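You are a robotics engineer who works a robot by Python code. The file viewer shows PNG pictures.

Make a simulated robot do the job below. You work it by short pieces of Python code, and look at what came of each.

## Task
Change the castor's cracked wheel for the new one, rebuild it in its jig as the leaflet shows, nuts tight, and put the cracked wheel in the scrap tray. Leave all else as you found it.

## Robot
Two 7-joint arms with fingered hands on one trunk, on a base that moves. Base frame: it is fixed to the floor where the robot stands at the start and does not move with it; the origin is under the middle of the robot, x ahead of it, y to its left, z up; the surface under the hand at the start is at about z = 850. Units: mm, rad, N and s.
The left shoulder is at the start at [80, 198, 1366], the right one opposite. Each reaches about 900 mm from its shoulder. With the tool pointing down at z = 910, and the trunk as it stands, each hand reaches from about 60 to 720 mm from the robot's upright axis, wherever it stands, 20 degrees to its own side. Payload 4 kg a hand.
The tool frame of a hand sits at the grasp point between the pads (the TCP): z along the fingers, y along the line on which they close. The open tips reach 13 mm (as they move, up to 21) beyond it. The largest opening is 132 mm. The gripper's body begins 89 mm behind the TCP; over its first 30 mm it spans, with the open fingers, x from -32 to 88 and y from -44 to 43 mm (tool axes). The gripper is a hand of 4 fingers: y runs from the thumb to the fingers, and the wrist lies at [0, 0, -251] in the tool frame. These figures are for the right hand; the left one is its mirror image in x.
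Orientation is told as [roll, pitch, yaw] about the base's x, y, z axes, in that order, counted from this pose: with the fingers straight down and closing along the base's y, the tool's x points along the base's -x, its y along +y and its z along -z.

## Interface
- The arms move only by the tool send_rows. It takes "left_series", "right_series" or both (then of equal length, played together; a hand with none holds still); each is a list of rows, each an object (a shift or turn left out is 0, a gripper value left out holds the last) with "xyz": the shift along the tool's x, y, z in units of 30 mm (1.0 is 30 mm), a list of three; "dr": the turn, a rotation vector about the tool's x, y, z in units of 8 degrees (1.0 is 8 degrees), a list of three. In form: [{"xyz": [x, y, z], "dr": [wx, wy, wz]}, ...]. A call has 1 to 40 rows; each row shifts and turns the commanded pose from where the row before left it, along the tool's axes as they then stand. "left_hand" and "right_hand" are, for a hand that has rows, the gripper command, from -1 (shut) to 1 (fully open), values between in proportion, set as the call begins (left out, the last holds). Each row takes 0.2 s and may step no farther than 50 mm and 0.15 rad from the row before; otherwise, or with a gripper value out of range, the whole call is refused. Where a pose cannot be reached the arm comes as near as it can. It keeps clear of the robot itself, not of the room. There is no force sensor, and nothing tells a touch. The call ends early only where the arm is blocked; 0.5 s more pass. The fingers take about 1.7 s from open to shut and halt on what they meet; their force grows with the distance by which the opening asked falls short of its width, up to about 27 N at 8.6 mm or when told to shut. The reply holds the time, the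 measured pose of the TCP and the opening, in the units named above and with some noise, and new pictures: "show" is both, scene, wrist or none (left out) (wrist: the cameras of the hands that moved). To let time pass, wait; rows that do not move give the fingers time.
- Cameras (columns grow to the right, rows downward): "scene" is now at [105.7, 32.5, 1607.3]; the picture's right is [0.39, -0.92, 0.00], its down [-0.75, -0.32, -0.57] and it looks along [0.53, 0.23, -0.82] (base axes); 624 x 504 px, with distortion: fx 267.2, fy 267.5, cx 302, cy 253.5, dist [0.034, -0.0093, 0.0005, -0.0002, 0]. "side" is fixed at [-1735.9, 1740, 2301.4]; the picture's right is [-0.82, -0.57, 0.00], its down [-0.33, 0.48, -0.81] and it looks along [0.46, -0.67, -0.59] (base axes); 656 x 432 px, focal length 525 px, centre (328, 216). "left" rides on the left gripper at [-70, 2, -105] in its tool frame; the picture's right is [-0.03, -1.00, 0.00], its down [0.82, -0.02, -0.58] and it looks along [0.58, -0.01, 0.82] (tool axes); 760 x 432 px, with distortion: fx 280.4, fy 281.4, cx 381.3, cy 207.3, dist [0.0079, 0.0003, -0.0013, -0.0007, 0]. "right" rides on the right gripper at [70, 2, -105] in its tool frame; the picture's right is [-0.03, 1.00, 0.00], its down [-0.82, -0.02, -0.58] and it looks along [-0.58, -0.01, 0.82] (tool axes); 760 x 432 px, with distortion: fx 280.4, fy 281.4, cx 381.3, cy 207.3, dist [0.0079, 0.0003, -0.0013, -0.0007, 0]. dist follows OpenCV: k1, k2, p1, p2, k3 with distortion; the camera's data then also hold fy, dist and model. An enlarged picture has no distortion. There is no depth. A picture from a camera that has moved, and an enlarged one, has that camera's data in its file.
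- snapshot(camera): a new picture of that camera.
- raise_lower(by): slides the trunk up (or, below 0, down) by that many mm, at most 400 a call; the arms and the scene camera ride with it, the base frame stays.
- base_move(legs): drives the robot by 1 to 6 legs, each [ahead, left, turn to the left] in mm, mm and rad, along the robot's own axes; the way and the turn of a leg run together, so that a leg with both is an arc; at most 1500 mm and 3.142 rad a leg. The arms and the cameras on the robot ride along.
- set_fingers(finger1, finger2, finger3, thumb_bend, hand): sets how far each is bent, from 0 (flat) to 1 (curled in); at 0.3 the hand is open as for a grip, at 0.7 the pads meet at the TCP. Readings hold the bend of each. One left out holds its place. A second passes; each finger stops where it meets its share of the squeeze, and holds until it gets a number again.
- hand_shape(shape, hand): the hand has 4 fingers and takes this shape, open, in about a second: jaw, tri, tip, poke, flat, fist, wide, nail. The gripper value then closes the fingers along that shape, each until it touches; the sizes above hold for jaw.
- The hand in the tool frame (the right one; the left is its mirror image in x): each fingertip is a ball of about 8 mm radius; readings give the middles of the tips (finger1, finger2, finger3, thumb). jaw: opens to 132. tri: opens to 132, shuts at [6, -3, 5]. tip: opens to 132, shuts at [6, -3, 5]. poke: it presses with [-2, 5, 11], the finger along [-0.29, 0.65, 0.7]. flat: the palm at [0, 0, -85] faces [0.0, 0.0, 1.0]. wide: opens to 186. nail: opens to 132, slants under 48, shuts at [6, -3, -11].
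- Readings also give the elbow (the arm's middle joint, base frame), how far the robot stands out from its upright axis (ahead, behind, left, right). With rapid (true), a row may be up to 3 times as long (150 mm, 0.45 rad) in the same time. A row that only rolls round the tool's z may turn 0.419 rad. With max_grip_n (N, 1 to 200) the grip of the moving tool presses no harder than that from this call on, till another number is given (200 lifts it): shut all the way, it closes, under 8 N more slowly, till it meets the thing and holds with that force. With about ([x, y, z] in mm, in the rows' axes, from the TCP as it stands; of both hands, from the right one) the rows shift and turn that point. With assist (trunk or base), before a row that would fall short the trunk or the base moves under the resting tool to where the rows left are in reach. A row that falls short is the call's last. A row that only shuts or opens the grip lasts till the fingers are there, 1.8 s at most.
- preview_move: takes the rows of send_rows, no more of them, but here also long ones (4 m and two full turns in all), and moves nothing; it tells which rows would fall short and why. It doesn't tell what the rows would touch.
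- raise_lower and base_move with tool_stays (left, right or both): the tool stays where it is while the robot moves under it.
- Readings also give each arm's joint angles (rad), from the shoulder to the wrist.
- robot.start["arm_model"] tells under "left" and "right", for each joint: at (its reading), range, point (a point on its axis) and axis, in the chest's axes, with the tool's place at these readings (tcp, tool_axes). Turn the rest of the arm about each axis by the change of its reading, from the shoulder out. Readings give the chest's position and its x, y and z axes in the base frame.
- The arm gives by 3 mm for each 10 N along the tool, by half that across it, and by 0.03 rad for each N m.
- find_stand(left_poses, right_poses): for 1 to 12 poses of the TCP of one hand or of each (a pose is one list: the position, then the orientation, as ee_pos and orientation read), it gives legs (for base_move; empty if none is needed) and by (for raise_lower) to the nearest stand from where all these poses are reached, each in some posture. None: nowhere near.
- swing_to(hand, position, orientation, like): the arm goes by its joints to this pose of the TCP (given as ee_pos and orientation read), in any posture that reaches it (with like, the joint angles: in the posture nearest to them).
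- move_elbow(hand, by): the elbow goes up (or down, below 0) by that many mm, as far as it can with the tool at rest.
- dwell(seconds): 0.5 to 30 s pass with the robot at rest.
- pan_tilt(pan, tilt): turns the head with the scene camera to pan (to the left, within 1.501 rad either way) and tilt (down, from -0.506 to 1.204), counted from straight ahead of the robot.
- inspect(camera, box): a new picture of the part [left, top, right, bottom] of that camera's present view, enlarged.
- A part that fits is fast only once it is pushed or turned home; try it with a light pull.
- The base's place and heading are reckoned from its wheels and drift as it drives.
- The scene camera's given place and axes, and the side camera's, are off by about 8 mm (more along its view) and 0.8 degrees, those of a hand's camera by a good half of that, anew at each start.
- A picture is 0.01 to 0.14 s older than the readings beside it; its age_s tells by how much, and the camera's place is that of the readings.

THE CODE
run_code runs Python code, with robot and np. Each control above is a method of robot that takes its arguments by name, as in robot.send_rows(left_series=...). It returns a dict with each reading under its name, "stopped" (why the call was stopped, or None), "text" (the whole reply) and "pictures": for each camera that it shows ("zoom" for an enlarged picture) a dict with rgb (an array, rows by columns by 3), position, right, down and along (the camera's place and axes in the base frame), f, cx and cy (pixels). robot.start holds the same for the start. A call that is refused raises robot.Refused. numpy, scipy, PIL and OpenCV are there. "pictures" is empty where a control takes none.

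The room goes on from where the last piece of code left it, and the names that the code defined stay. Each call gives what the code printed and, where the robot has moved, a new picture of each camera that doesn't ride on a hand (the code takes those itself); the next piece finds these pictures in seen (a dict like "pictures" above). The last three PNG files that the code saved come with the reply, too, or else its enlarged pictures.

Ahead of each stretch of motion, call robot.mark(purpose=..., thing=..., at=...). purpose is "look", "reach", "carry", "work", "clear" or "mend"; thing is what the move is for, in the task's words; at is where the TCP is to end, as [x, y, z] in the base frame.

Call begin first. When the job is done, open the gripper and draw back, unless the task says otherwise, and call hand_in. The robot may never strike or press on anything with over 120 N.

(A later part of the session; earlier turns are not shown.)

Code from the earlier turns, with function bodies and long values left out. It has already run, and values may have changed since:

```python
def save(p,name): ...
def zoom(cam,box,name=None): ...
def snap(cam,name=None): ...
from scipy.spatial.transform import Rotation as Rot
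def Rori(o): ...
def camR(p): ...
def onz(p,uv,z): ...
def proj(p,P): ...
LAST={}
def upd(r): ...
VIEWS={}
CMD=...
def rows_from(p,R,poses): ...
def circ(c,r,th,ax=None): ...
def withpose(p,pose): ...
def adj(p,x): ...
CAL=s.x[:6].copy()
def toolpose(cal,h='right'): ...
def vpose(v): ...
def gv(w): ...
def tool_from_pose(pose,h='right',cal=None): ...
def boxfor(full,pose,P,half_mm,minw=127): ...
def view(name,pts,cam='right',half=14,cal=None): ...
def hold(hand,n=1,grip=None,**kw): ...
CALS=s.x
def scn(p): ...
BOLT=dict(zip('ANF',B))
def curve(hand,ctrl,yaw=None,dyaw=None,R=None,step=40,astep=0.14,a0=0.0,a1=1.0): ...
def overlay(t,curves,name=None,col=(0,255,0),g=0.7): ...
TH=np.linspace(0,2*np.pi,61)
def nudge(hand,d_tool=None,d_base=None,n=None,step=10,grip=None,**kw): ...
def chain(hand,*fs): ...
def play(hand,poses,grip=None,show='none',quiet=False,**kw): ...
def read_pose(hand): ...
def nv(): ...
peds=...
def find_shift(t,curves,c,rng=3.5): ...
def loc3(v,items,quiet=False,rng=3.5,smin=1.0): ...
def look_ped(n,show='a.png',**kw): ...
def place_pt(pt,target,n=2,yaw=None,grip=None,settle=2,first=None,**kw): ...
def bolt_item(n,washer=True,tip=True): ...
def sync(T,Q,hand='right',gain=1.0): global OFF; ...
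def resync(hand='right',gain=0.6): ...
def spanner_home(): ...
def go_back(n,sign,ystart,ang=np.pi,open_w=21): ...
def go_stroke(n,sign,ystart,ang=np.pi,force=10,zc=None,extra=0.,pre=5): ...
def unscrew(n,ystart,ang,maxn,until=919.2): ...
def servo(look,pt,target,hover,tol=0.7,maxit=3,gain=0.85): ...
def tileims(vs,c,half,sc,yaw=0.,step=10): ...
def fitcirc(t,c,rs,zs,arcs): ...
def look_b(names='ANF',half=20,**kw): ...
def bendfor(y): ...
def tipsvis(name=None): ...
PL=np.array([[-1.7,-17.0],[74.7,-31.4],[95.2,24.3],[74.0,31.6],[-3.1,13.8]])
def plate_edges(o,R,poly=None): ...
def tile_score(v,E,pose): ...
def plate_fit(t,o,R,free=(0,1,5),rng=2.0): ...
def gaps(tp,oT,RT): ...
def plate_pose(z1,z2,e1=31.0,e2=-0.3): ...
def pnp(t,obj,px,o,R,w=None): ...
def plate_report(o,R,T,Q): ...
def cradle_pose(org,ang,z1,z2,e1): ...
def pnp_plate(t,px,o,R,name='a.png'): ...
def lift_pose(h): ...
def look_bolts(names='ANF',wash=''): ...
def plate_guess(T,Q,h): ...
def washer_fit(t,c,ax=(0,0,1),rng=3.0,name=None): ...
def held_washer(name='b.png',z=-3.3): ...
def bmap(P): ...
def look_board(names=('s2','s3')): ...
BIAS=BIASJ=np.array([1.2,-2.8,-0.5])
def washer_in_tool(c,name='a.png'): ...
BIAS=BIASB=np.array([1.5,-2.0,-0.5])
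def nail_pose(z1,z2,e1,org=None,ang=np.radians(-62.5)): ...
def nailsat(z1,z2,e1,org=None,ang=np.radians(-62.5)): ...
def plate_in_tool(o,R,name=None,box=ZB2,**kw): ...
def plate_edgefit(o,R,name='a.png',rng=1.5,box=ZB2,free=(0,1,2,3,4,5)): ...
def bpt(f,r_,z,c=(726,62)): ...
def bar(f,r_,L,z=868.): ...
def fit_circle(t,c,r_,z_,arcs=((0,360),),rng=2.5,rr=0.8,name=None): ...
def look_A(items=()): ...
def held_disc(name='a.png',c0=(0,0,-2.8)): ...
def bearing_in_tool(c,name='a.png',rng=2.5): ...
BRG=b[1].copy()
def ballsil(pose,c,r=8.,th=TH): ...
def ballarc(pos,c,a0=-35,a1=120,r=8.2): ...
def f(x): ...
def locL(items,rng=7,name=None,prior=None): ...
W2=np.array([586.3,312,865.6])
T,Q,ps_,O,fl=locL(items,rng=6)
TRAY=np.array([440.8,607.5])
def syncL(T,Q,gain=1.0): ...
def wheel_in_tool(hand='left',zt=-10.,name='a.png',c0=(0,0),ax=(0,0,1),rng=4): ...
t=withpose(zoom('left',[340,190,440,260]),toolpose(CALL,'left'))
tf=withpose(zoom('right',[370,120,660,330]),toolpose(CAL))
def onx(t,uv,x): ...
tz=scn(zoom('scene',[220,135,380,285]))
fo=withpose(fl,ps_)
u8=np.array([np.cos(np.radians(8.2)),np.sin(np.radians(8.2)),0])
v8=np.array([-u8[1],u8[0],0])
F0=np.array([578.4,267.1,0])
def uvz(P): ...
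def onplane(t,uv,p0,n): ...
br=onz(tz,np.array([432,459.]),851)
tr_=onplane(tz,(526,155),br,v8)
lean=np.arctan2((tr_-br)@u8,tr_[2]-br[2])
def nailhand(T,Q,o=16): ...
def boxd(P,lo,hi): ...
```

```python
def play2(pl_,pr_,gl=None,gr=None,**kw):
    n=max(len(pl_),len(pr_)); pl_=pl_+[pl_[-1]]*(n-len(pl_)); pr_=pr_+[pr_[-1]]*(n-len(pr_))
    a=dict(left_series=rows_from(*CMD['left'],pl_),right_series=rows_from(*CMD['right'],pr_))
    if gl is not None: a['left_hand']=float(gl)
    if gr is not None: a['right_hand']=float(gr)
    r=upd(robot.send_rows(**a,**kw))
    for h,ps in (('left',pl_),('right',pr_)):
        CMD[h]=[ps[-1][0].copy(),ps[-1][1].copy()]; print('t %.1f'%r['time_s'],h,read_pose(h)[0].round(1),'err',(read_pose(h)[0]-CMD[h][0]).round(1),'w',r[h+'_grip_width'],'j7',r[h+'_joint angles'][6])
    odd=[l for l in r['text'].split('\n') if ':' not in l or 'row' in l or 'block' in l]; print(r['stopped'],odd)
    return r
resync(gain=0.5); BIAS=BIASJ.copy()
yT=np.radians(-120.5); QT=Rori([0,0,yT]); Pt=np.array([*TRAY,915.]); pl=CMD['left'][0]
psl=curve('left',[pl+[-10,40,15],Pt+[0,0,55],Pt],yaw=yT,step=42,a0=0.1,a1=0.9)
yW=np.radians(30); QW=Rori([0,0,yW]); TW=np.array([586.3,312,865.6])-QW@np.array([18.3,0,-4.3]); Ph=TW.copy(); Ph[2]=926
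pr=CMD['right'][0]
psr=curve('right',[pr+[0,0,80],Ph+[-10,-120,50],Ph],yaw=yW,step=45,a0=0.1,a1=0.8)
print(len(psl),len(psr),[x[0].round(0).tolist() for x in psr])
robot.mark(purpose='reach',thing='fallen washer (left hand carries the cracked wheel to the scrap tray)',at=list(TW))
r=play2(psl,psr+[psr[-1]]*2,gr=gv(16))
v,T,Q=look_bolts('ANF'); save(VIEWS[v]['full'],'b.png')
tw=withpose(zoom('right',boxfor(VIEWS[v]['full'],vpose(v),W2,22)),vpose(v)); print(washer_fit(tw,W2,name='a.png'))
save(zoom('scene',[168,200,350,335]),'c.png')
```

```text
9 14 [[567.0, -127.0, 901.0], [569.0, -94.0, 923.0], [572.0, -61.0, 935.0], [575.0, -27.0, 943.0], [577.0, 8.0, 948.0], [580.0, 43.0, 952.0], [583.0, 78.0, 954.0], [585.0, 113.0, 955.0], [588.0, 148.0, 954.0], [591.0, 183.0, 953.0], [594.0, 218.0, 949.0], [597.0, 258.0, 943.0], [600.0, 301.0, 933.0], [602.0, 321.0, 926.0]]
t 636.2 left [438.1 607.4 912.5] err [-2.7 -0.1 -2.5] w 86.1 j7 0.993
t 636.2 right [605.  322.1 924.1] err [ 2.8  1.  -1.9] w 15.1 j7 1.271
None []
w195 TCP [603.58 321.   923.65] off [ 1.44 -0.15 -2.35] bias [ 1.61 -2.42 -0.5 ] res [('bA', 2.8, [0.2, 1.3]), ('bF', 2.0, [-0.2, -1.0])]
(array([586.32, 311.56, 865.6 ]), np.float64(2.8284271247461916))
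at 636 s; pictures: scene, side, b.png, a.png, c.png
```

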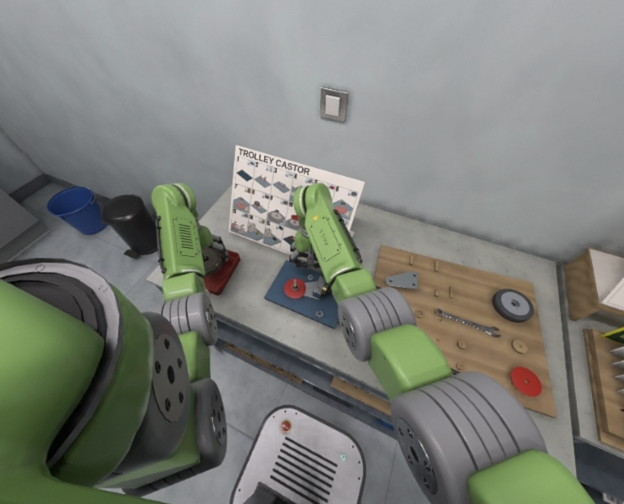

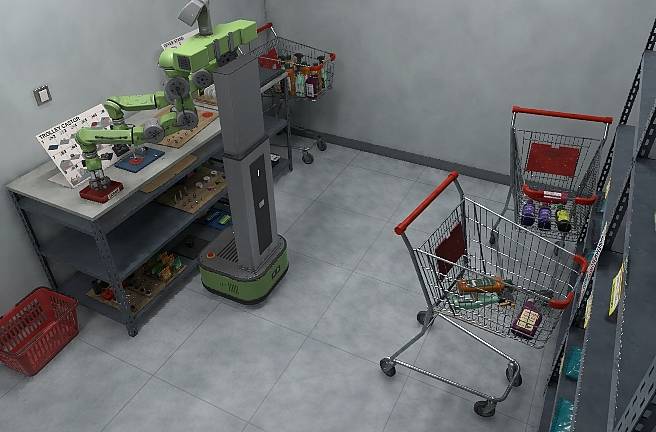

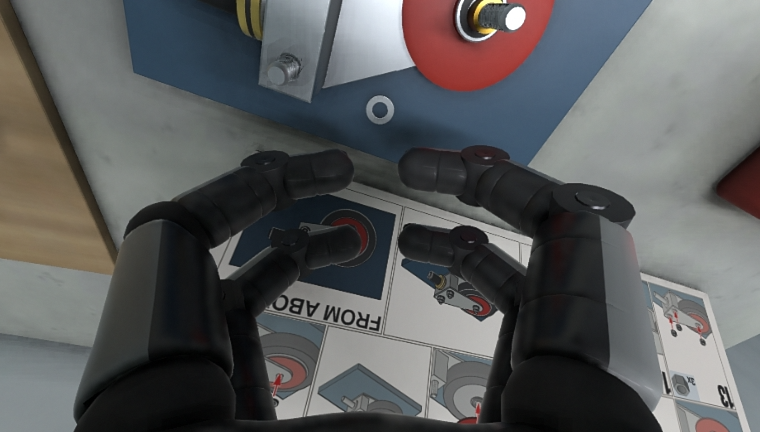

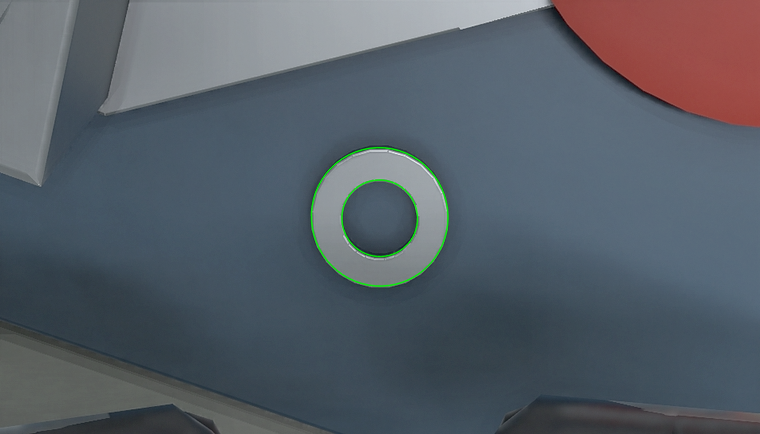

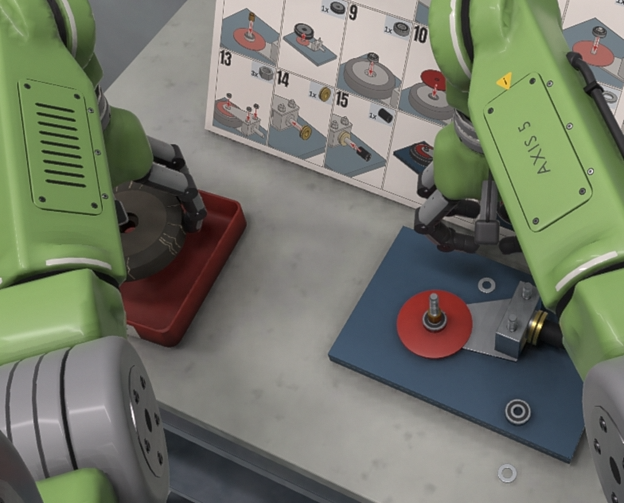

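```python
W2=np.array([586.3,311.7,865.6]); sync(T,Q,gain=0.8)
PWS=np.array([18.3,0,-4.3])
r=place_pt(PWS,W2+[0,0,6],n=4,yaw=yW,settle=2)
def washer_here(zt,name='a.png'):
    """washer lying at base height zt, as seen in the tool frame, using the read height"""
    fu=snap('right'); pose=adj(fu,CAL+np.r_[camR(fu).T@BIAS,0,0,0]); T,Q=tool_from_pose(pose)
    t=withpose(zoom('right',[325,110,440,190]),pose); c=T+Q@np.array([18.3,0,0]); c[2]=zt
    P,s=washer_fit(t,c,rng=4.5,name=name); w=Q.T@(P-T); print('washer at',P,'in tool',w,'score %.1f'%s,'TCP',T); return T,Q,P,w
T,Q,P,w=washer_here(865.6); save(snap('right'),'b.png')
```

```text
t 637.9 r [601.9 321.9 871.1] err [-0.3  1.1  3.8] rot [-1. -2. -2.] w 15.1 j7 1.44  
washer at [587.61 312.76 865.6 ] in tool [17.81  0.68  4.1 ] score 2.8 TCP [603.37 321.06 869.74]
at 638 s; pictures: scene, side, a.png, b.png
```

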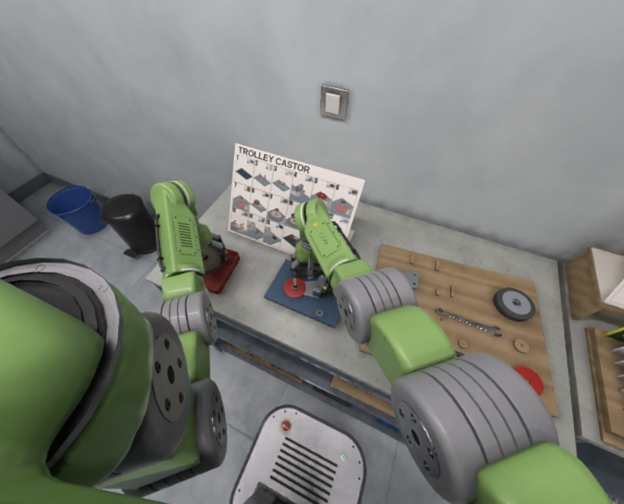

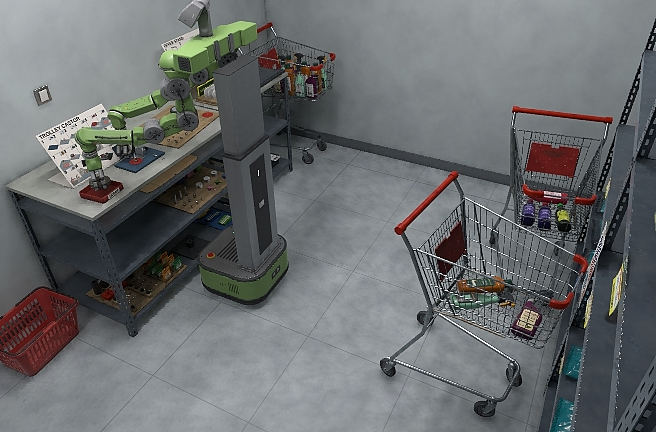

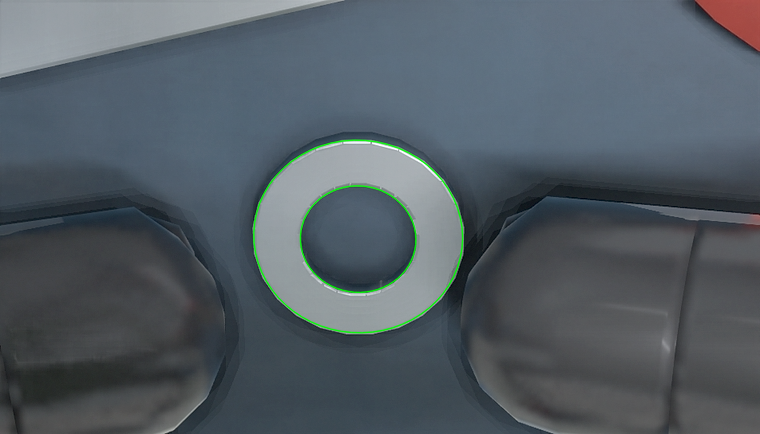

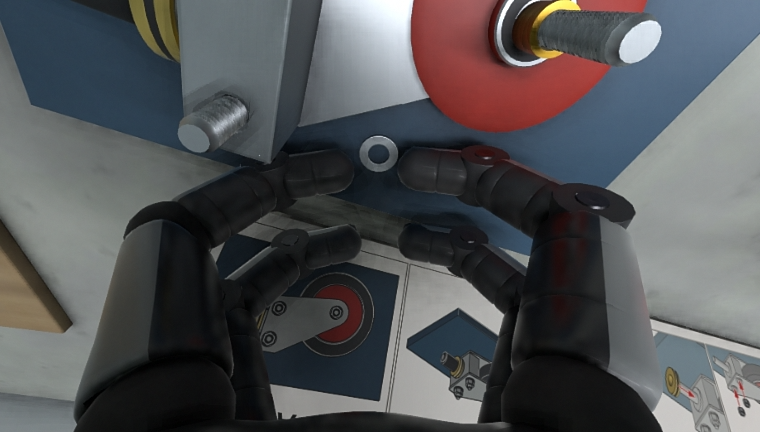

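```python
v=nv(); view(v,[BOLT['A'],BOLT['F'],W2],half=16)
its=[bolt_item('A',washer=False),bolt_item('F',washer=False),('W2',W2,lambda b:[circ(W2,7.95,TH),circ(W2,4.4,TH)])]
T,Q=loc3(v,its,rng=4.0); print(Q.T@(W2-T), read_pose('right')[0], LAST['chest position'])
Pw=wheel_in_tool(name='a.png')
```

```text
w196 TCP [602.48 320.07 869.37] off [ 0.33 -0.78  2.07] bias [ 0.54 -3.71 -0.71] res [('bA', 2.0, [-0.3, 0.6]), ('bF', 1.9, [-1.3, 0.6]), ('W2', 2.8, [1.4, -1.7])]
[18.19  0.83  3.77] [601.88 321.92 871.1 ] [101.8, 51.4, 1364.4]
wheel top centre in tool [-0.   -0.33 -9.  ] score 2.36
at 638 s; pictures: a.png
```

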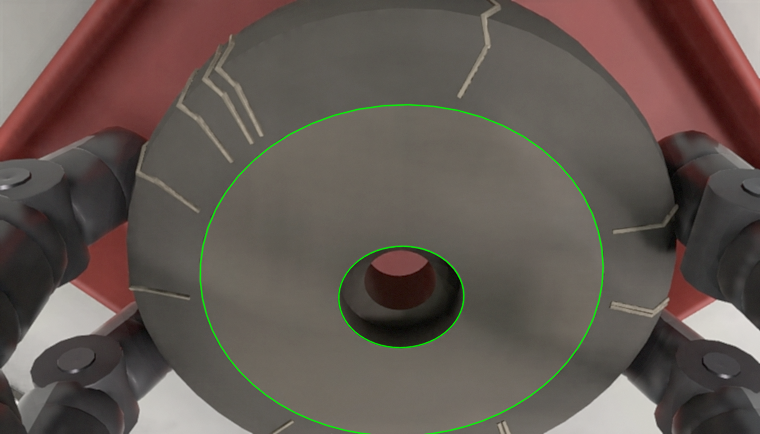

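```python
sync(T,Q,gain=0.8)
r=place_pt(np.array([18.3,0,-4.6]),W2,n=2,yaw=yW,settle=2)
print(LAST['right_fingertips'])
v=nv(); view(v,[BOLT['A'],BOLT['F'],W2],half=16); T,Q=loc3(v,its,rng=4.0); print(Q.T@(W2-T))
washer_in_tool(Q.T@(W2-T))
```

```text
t 639.4 r [601.9 320.2 862.9] err [-0.3 -0.6  1.9] rot [ 4.  3. -2.] w 15.1 j7 1.464  
[[18.7, 16.2, -10.7], [-18.8, 16.2, -10.5], [-17.4, -15.9, -11.3], [19.3, -15.5, -11.0]]
w197 TCP [602.12 318.11 864.45] off [-0.03 -2.74  3.45] bias [ 1.   -3.53  1.44] res [('bA', 2.0, [-0.4, 0.4]), ('bF', 1.7, [-5.3, 36.2]), ('W2', 2.7, [16.0, -12.5])]
[16.91  2.34 -1.1 ]
washer in tool [15.87  0.82 -1.1 ] expected [16.91  2.34 -1.1 ] 2.3
at 639 s; pictures: scene, side, a.png
```

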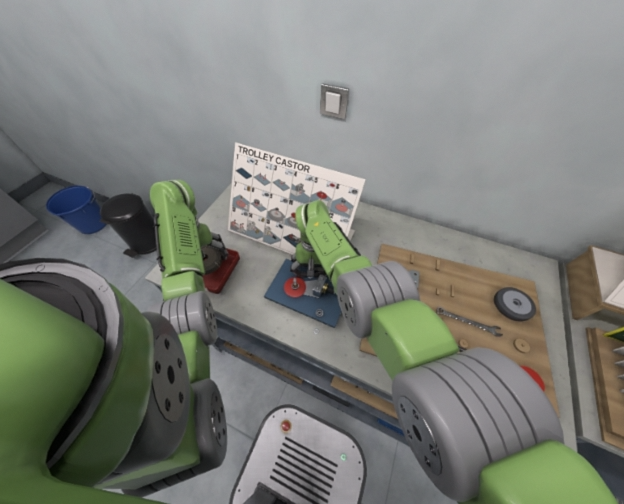

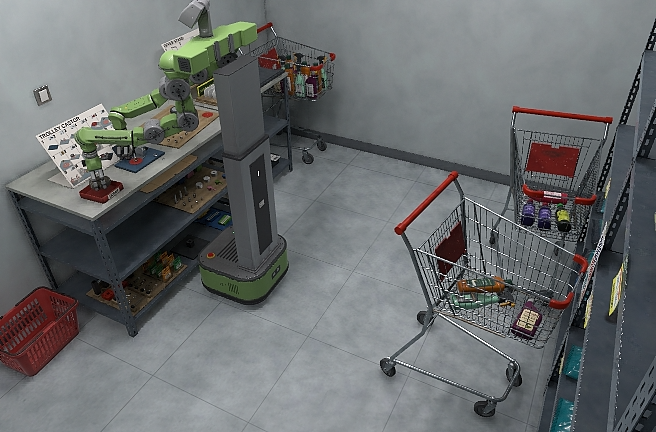

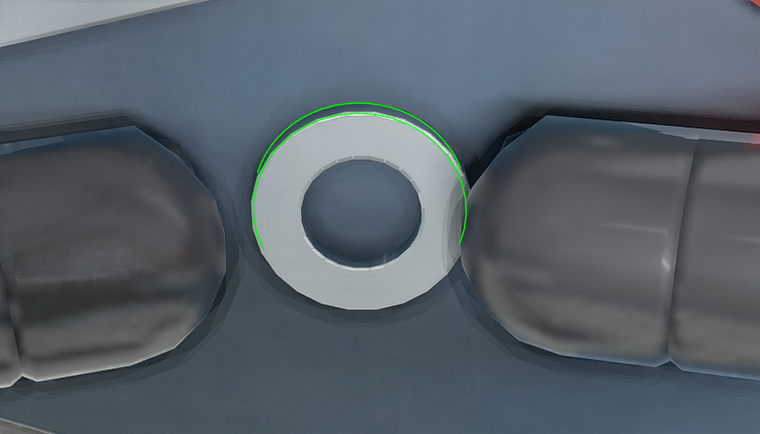

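```python
v=nv(); view(v,[BOLT['A'],W2],half=16); T,Q=loc3(v,[its[0],its[2]],rng=4.0); print(Q.T@(W2-T))
t3=withpose(zoom('right',[325,125,440,205]),toolpose(CAL))
for z in (-5,-4,-3,-2,-1):
    b=fit_circle(t3,[17,0.5,z],7.95,z,rng=3,rr=0.0); print(z,b)
print(read_pose('right')[0])
```

```text
w198 TCP [601.52 319.3  862.3 ] off [-0.63 -1.55  1.3 ] bias [ 0.37 -2.2  -0.7 ] res [('bA', 2.0, [0.5, 1.6]), ('W2', 2.7, [-0.3, -1.6])]
[16.99  0.97 -3.25]
-5 (np.float64(2.641034409236869), array([17.77,  1.06, -5.  ]), np.float64(7.95))
-4 (np.float64(2.660637379770477), array([17.26,  0.96, -4.  ]), np.float64(7.95))
-3 (np.float64(2.6605635057235975), array([16.79,  0.97, -3.  ]), np.float64(7.95))
-2 (np.float64(2.643234422083102), array([16.21,  0.97, -2.  ]), np.float64(7.95))
-1 (np.float64(2.616799032388458), array([15.51,  0.84, -1.  ]), np.float64(7.95))
[601.88 320.22 862.9 ]
at 639 s; pictures: 1225_zoom.png, 1226_zoom.png, 1227_zoom.png
```

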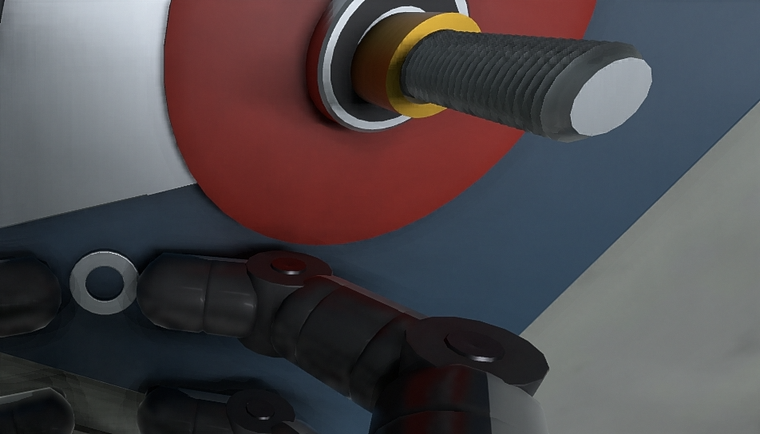

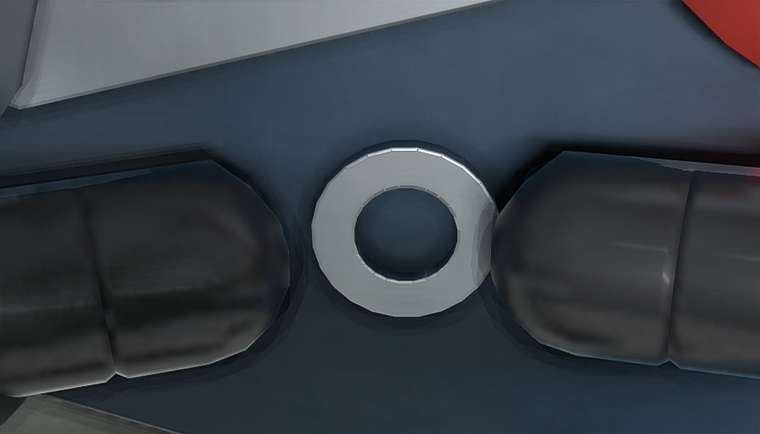

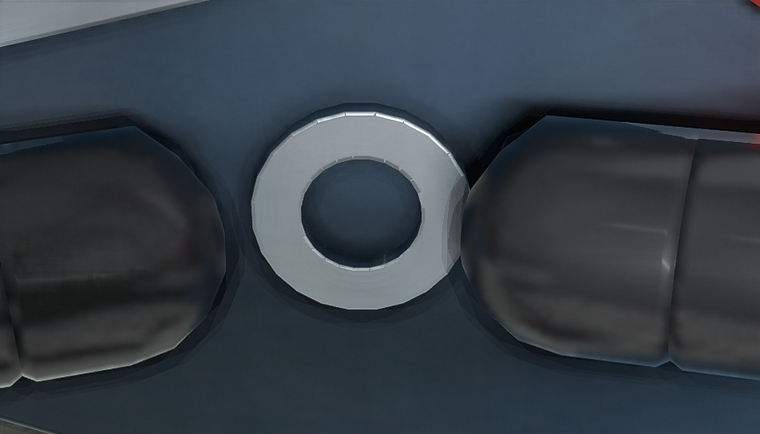

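```python
r=nudge('right',d_tool=[-0.9,0.6,1.2],n=1)
r=hold('right',2,grip=-1,max_grip_n=5); print(LAST['right_fingertips'])
Pw2=held_washer('a.png',z=-4.0)
save(snap('right'),'b.png')
```

```text
t 640.2 r [601.9 320.2 863. ] err [-0.7 -1.6  3.2] rot [ 4.  3. -2.] w 15.1 j7 1.464  ['right hand out of reach, approached as far as the arm can: row 1 (row 1: the arm is stretched; short by 4.0 mm and 0.0 rad)']
t 641.7 r [601.9 320.1 863.3] err [-0.7 -1.7  3.5] rot [ 3.  5. -2.] w 3.9 j7 1.463  
[[18.2, 12.0, -11.1], [-17.7, 5.4, -10.9], [-17.1, -6.1, -10.9], [19.6, -12.7, -11.6]]
held washer top [17.49 -0.02 -4.  ] score 2.6
at 642 s; pictures: scene, side, a.png, b.png
```

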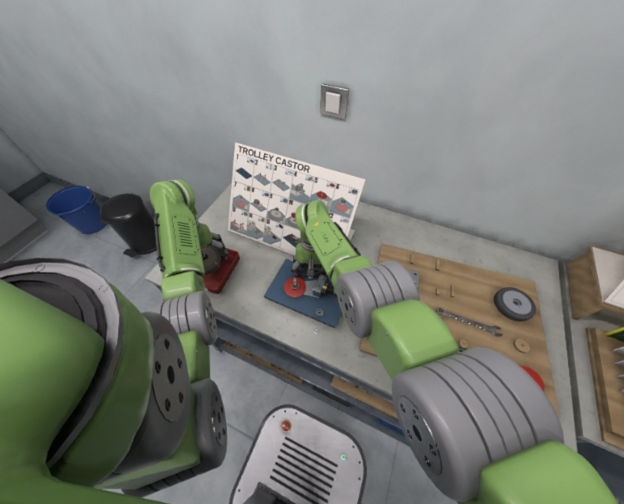

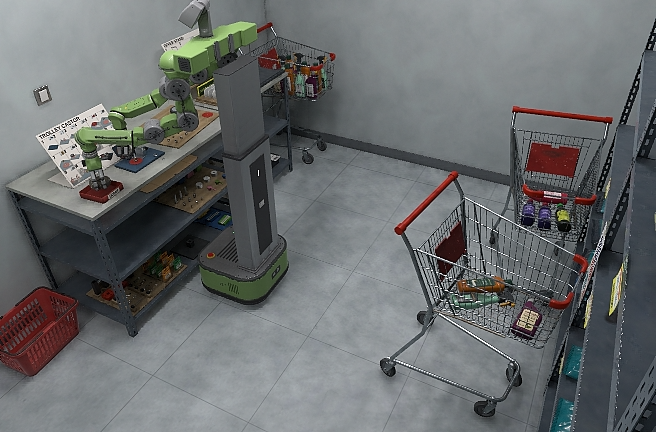

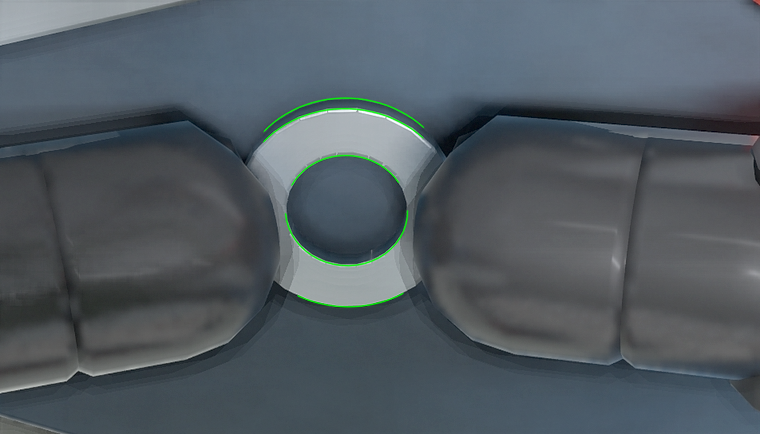

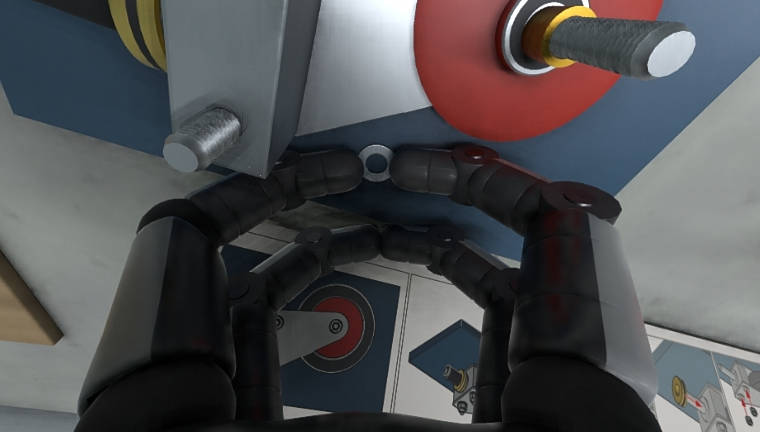

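```python
ts=seen['scene']
print(CALS)
# earlier scene picture with the strip in view
for nm,tt_ in (('t',t),):
    pass
sp=scn(snap('scene'))
print([ (k,VIEWS[k]['cam']) for k in list(VIEWS)[-3:]])
fu=withpose(VIEWS['w195']['full'],vpose('w195'))
print([uvz(onz(fu,np.array(u,float),860)).tolist() for u in ((12,25),(60,150),(110,262))], 'jig corner',uvz(onz(fu,np.array([133,72.]),864)))
print([uvz([*peds[n],0]).tolist() for n in ('s1','t1','s2')], uvz(BRG), uvz([449.5,207.6,0]))
```

```text
[ 5.28 -8.28 10.03  4.5  -6.32 -1.77]
[('w196', 'right'), ('w197', 'right'), ('w198', 'right')]
[[40.6, -143.3, 860.0], [111.1, -141.2, 860.0], [217.7, -131.6, 860.0]] jig corner [ 41.6 -87.2 864. ]
[[-33.9, -202.2, 0.0], [-88.6, -207.6, 0.0], [-28.7, -251.9, 0.0]] [-89.6 -29.8 871. ] [-136.1  -40.5    0. ]
at 642 s; pictures: none, as the robot has not moved
```

```python
PH=np.array([17.6,0,-3.4]); W2n=np.array([615,75,861.6]); Pe=W2n-QW@PH
robot.mark(purpose='carry',thing='fallen washer',at=list(Pe))
p=CMD['right'][0].copy()
ps=chain('right',lambda:[(p+[0,0,d],QW) for d in (6,16,34,56)],lambda:curve('right',[p+[6,-10,85],Pe+[0,30,80],Pe+[0,0,7]],yaw=yW,step=48))
print([x[0].round(0).tolist() for x in ps])
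r=play('right',ps+[ps[-1]],max_grip_n=2)
Pw2=held_washer('a.png'); save(snap('right'),'b.png'); print(LAST['right_fingertips'])
```

```text
[[603.0, 322.0, 866.0], [603.0, 322.0, 876.0], [603.0, 322.0, 894.0], [603.0, 322.0, 916.0], [607.0, 304.0, 927.0], [613.0, 261.0, 932.0], [618.0, 217.0, 930.0], [623.0, 174.0, 922.0], [627.0, 132.0, 908.0], [630.0, 96.0, 883.0], [630.0, 84.0, 865.0]]
t 645.3 r [628.6  83.4 866. ] err [-1.7 -0.4  0.8] rot [ 4.  3. -2.] w 2.8 j7 0.67  
held washer top [17.04 -0.14 -3.3 ] score 2.5
[[18.2, 12.0, -11.1], [-17.8, 6.8, -9.7], [-17.8, -7.2, -10.7], [19.2, -11.9, -9.8]]
at 645 s; pictures: scene, side, a.png, b.png
```

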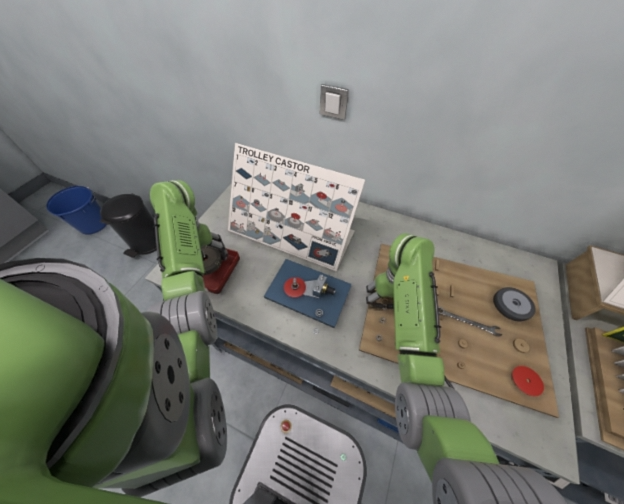

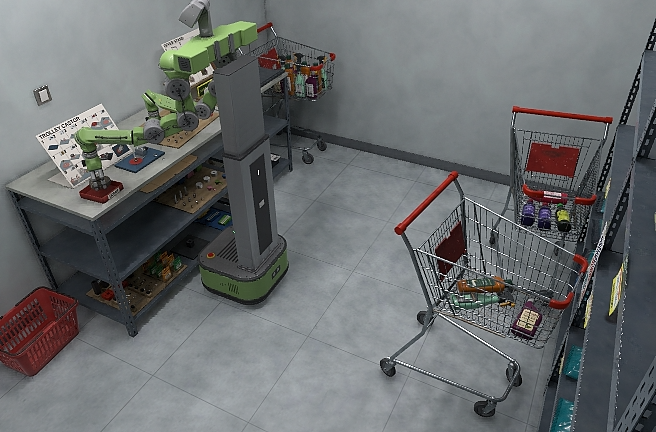

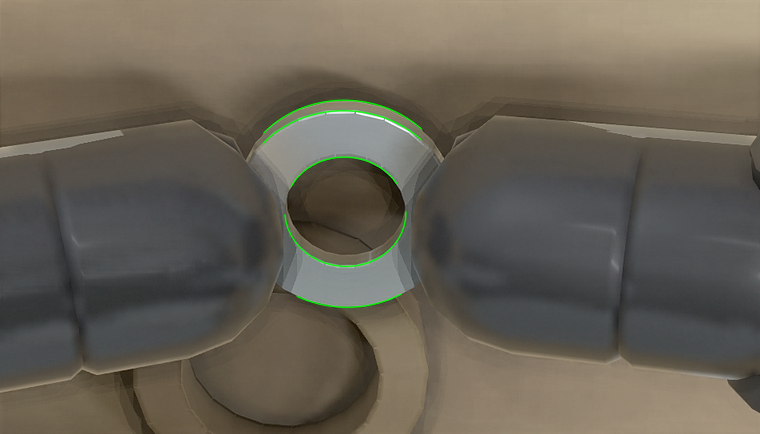

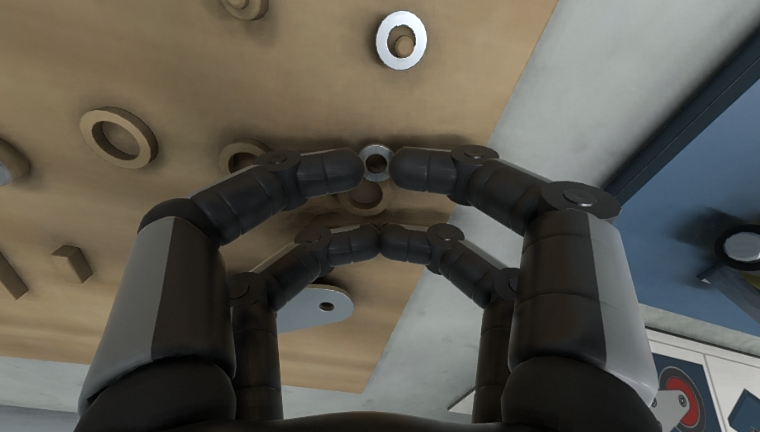

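```python
BIAS=BIASB.copy(); resync(gain=0.5)
PHb=np.array([17.1,-0.1,-1.8]); tgt=np.array([*peds['s2'],866.5]); Ph=tgt+[0,0,8]-QW@PHb
robot.mark(purpose='carry',thing='fallen washer',at=list(tgt-QW@PHb))
p=CMD['right'][0]
ps=curve('right',[p+[0,0,22],Ph+[0,0,12],Ph],yaw=yW,step=30)
r=play('right',ps+[ps[-1]]*2)
T,Q=look_ped('s2',show='b.png'); Pw2=held_washer('a.png'); PHb=Pw2+[0,0,1.5]; print(T+Q@PHb-tgt)
```

```text
t 647.0 r [600.6  21.1 873.8] err [-0.1 -1.2  1.1] rot [ 7.  3. -2.] w 2.8 j7 0.443  
w199 TCP [600.1   19.51 874.64] off [-0.56 -2.81  1.94] bias [ 1.93 -0.77  0.02] res [('s2', 1.6, [0.2, 0.2])]
held washer top [17.09 -0.17 -3.3 ] score 2.4
[-0.54 -2.84  9.93]
at 647 s; pictures: scene, side, b.png, a.png
```

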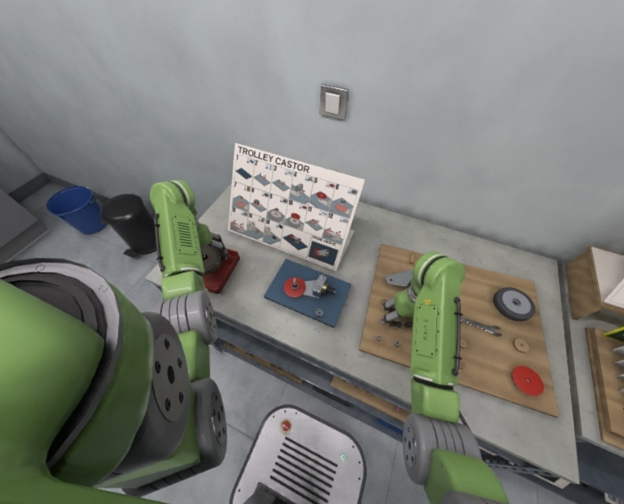

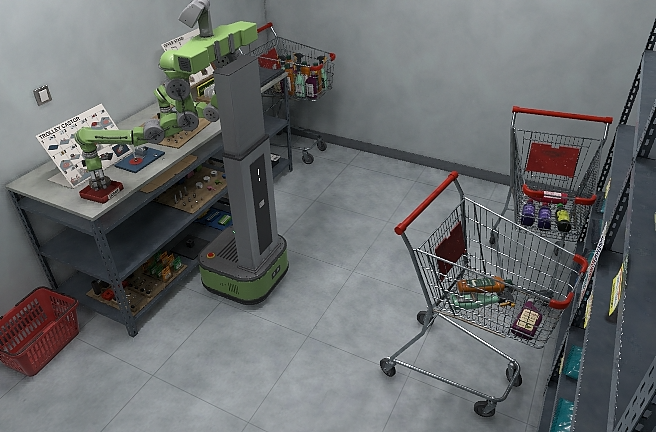

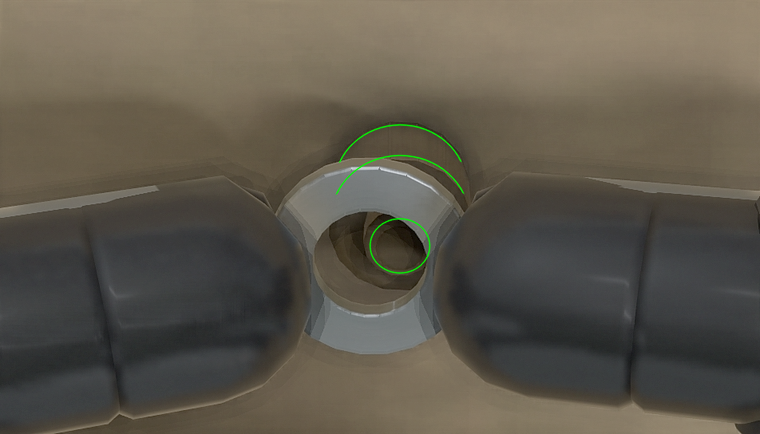

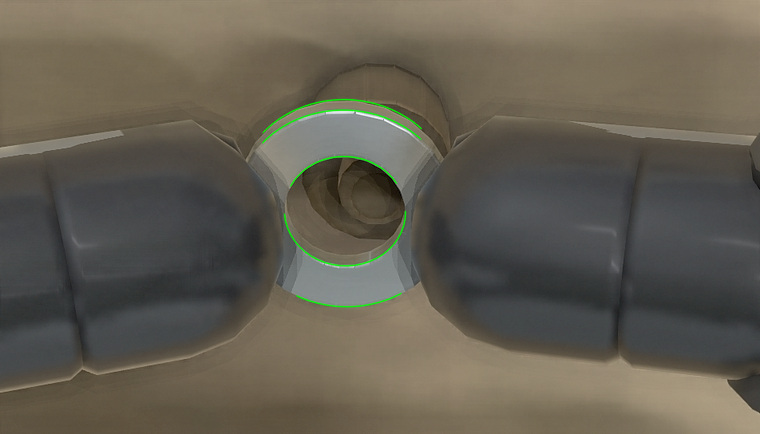

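```python
sync(T,Q,gain=0.8)
r=place_pt(PHb,tgt+[0,0,0.6],n=2,yaw=yW,first=-2.5,settle=2)
T,Q=look_ped('s2',show='b.png',top=False); Pw2=held_washer('a.png'); print(T+Q@(Pw2+[0,0,1.5])-tgt)
```

```text
t 648.5 r [600.1  22.6 864.3] err [-0.5  0.2 -1. ] rot [-1. -4.  4.] w 2.8 j7 0.489  
w200 TCP [600.1   22.01 865.36] off [-0.52 -0.36  0.06] bias [ 1.01 -1.95 -0.72] res [('s2', 2.2, [0.1, -0.1])]
held washer top [17.04 -0.08 -3.3 ] score 2.4
[-0.5  -0.31  0.59]
at 649 s; pictures: scene, side, b.png, a.png
```

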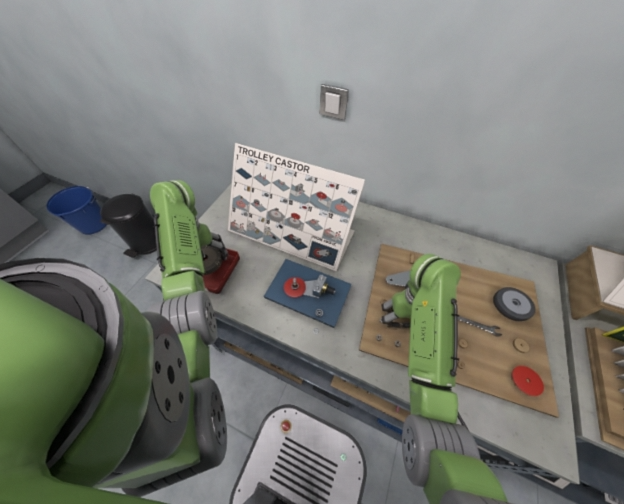

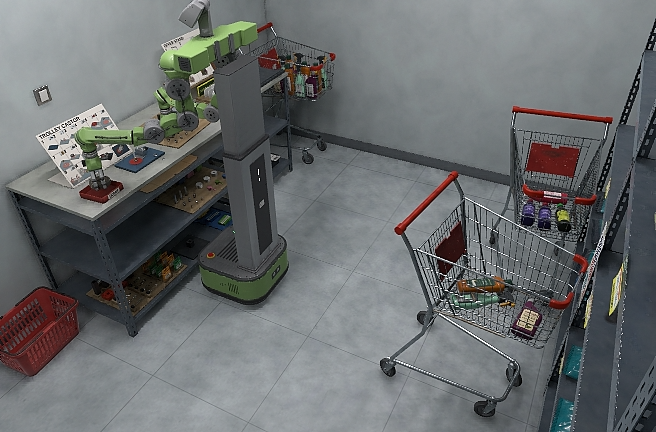

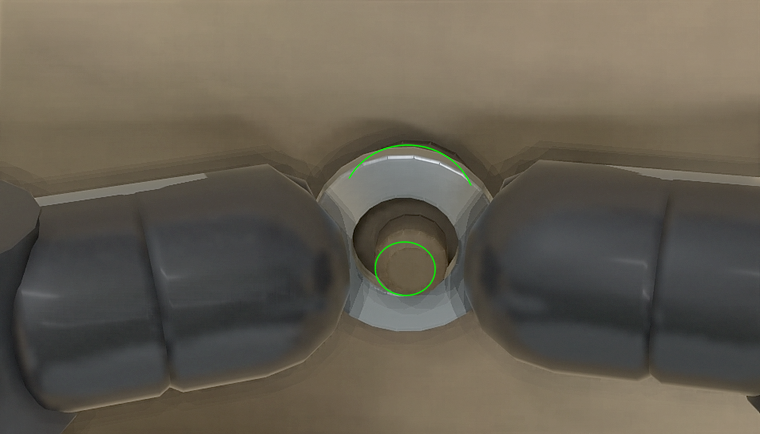

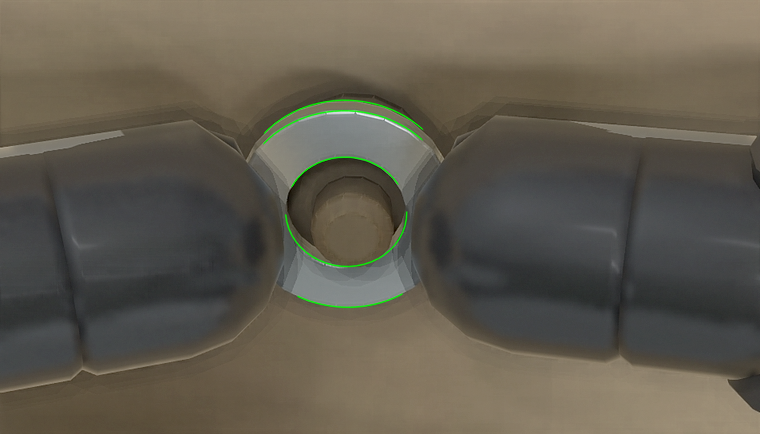

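```python
robot.mark(purpose='clear',thing='fallen washer',at=list(CMD['right'][0]+[0,0,20]))
p=CMD['right'][0].copy()
r=play('right',[(p,QW)]*3+[(p+[0,0,6],QW),(p+[0,0,20],QW)],grip=gv(20),max_grip_n=14)
t=withpose(zoom('right',[325,95,440,185]),adj(snap('right'),CAL)); save(t,'c.png')
resync(gain=0.5)
TILT=np.radians(8); RT=Rot.from_rotvec([0,-TILT,0]).as_matrix()
Qw=Rori([0,0,np.radians(-12)])@RT; NW=np.array([823,-235.5,873.])
Pg=NW-Qw@np.array([0,0,5.]); Ph=Pg+[0,0,32]
robot.mark(purpose='reach',thing='new wheel',at=list(Pg))
p=CMD['right'][0]
ps=curve('right',[p+[0,0,65],Ph+[-40,40,50],Ph],R=Qw,dyaw=np.radians(-42),step=42,a0=0.1,a1=0.9)
print([x[0].round(0).tolist() for x in ps])
print(robot.preview_move(right_series=rows_from(*CMD['right'],ps+[(Pg,Qw)]))['text'][:200])
r=play('right',ps+[ps[-1]]*2,grip=gv(116)); print(LAST['right_fingertips'])
fu=snap('right'); save(fu,'b.png')
```

```text
t 650.8 r [600.   22.  884.6] err [-0.6 -0.4 -0.7] rot [ 1. -5.  3.] w 18.8 j7 0.393  
[[606.0, 16.0, 903.0], [628.0, -11.0, 923.0], [653.0, -41.0, 933.0], [679.0, -72.0, 939.0], [706.0, -102.0, 941.0], [732.0, -133.0, 941.0], [758.0, -164.0, 939.0], [785.0, -194.0, 933.0], [810.0, -223.0, 921.0], [822.0, -235.0, 910.0]]
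every row is in reach
right fingertips at the last pose, as now bent (base frame): [[806.0, -210.0, 886.0], [841.0, -218.0, 892.0], [834.0, -253.0, 892.0], [798.0, -246.0, 886.0]]
t 654.5 r [ 824.9 -236.2  909.8] err [ 2.6 -0.8 -0.1] rot [-4. -2.  4.] w 115.8 j7 1.033  
[[17.8, 66.0, 7.1], [-17.7, 66.1, 4.8], [-18.2, -66.2, 4.2], [18.8, -66.3, 4.5]]
at 654 s; pictures: scene, side, c.png, b.png
```

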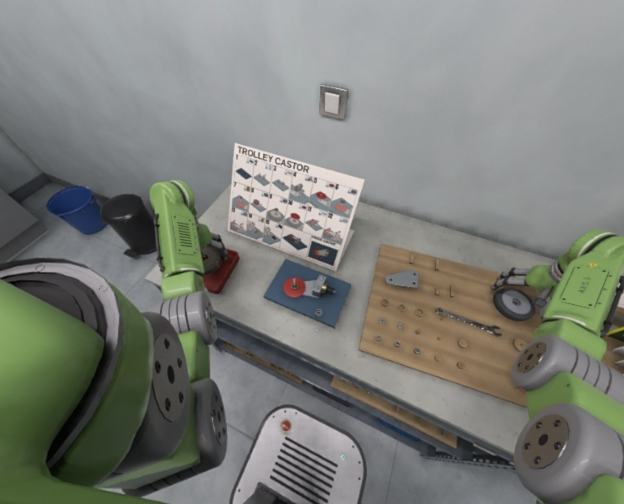

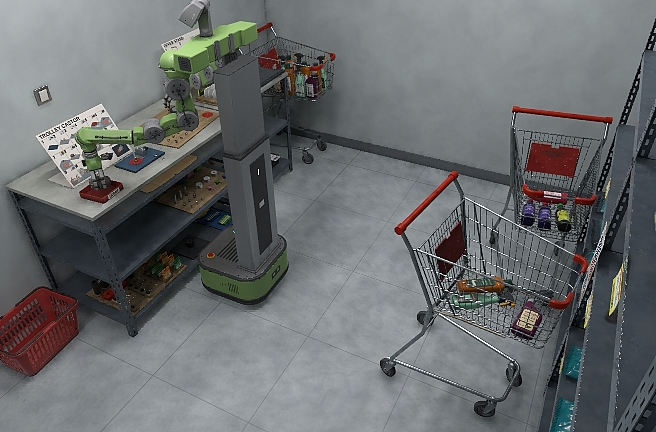

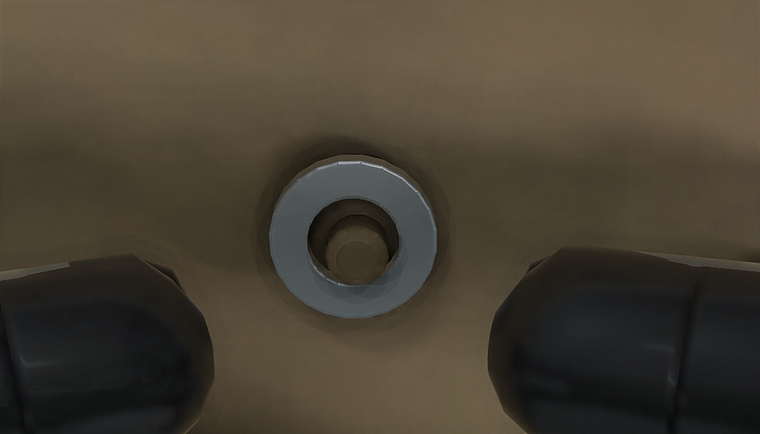

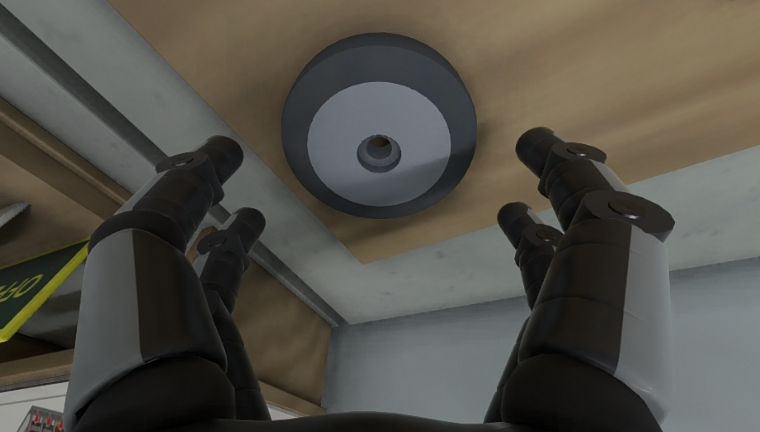

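```python
pose=adj(fu,CAL+np.r_[camR(fu).T@BIAS,0,0,0]); T,Q=tool_from_pose(pose); print(T)
tn=withpose(zoom('right',[265,20,495,230]),pose); tn2=withpose(zoom('right',[340,125,420,180]),pose)
best=(-1,)
for z in np.arange(880,889,0.5):
    c=onz(tn,proj(tn,onz(withpose(fu,pose),np.array([379,153.]),z)),z); cv=[circ(c,36.2,TH),circ(c,11.4,TH)]; uv,s=find_shift(tn,cv,c,3)
    print(z,onz(tn,uv,z),round(s,2))
    if s>best[0]: best=(s,onz(tn,uv,z))
NWt=best[1]
overlay(tn,[circ(NWt,36.2,TH),circ(NWt,11.4,TH),circ(NWt-[0,0,5],48.5,TH),circ(NWt-[0,0,19],48.5,TH)],'a.png')
overlay(tn2,[circ(NWt,11.4,TH),circ(NWt-[0,0,5],11.4,TH),circ(NWt-[0,0,5],6.8,TH),circ(NWt-[0,0,19],6.8,TH)],'b.png')
save(zoom('scene',[484,270,554,328]),'c.png')
```

```text
[ 825.79 -237.06  911.02]
880.0 [ 824.73 -237.12  880.  ] 2.83
880.5 [ 824.38 -236.93  880.5 ] 2.83
881.0 [ 824.24 -236.88  881.  ] 2.82
881.5 [ 823.95 -236.91  881.5 ] 2.67
882.0 [ 823.42 -236.76  882.  ] 2.42
882.5 [ 822.99 -236.65  882.5 ] 2.19
883.0 [ 822.64 -236.45  883.  ] 1.94
883.5 [ 822.07 -236.45  883.5 ] 1.75
884.0 [ 821.64 -236.39  884.  ] 1.62
884.5 [ 822.03 -236.28  884.5 ] 1.6
885.0 [ 821.7  -236.24  885.  ] 1.53
885.5 [ 821.33 -236.14  885.5 ] 1.39
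886.0 [ 820.23 -235.52  886.  ] 1.24
886.5 [ 819.   -235.98  886.5 ] 1.19
887.0 [ 822.71 -234.21  887.  ] 1.19
887.5 [ 822.48 -234.    887.5 ] 1.17
888.0 [ 822.24 -233.8   888.  ] 1.15
888.5 [ 821.61 -233.32  888.5 ] 1.12
at 654 s; pictures: a.png, b.png, c.png
```

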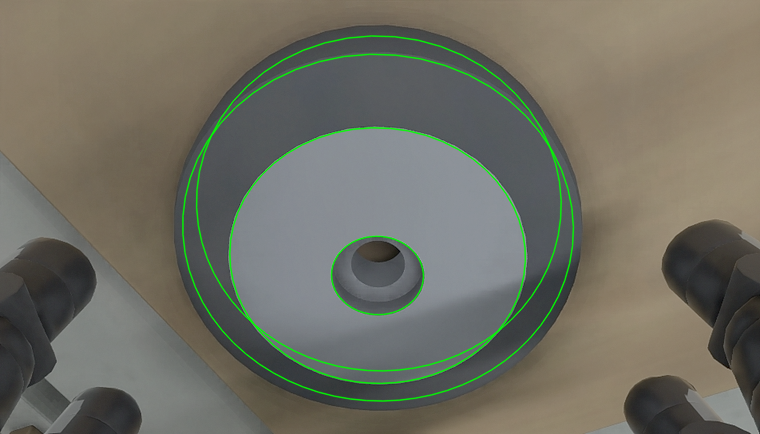

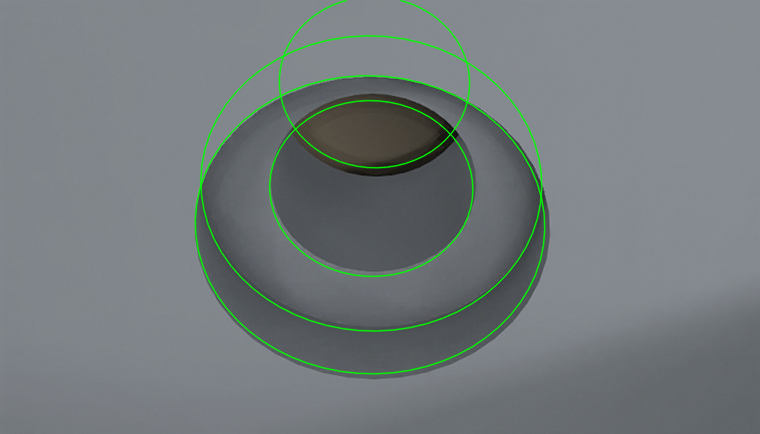

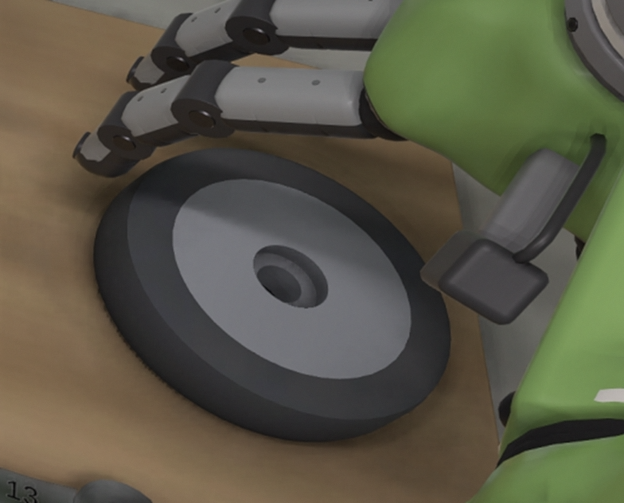

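```python
sz=scn(zoom('scene',[484,270,554,328]))
for z in (878,880,882,884,886):
    c=onz(sz,np.array([290,277.]),z); b=fit_circle(sz,c,35.5,z,rng=2.5,rr=1.6)
    c2=onz(tn,np.array([378,275.]),z); b2=fit_circle(tn,c2,35.5,z,rng=2.5,rr=1.6)
    print(z,'scene',b[1],round(b[2],1),'hand',b2[1],round(b2[2],1))
# depth of the chamfer, tread radius in the hand view
for z in (880,884):
    c2=fit_circle(tn,onz(tn,np.array([378,275.]),z),35.5,z,rng=2.5,rr=1.6)[1]
    for dz in (3,4,5,6,7):
        for R_ in (49,49.5,50,50.5,51):
            cv=circ(c2-[0,0,dz],R_,TH); uv=proj(tn,cv); 
            e=abs(uv[:,1].min()-51)+abs(uv[:,1].max()-410)+abs(uv[:,0].min()-174)+abs(uv[:,0].max()-582)
            if e<9: print(z,dz,R_,round(e,1))
print(LAST['right_joint angles'],LAST['chest position'])
```

```text
878 scene [ 827.   -237.66  878.  ] 35.9 hand [ 825.79 -237.38  878.  ] 36.9
880 scene [ 825.14 -236.75  880.  ] 35.7 hand [ 824.59 -237.04  880.  ] 36.3
882 scene [ 823.6 -235.8  882. ] 35.7 hand [ 823.33 -236.7   882.  ] 35.7
884 scene [ 821.74 -234.9   884.  ] 35.5 hand [ 822.18 -236.38  884.  ] 35.1
886 scene [ 820.2  -233.95  886.  ] 35.5 hand [ 820.92 -236.03  886.  ] 34.5
880 3 49.5 8.4
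880 3 50 6.2
[0.316, 0.909, -0.11, 0.867, 2.552, 1.841, 1.033] [100.7, 50.0, 1363.4]
at 654 s; pictures: 1258_zoom.png
```

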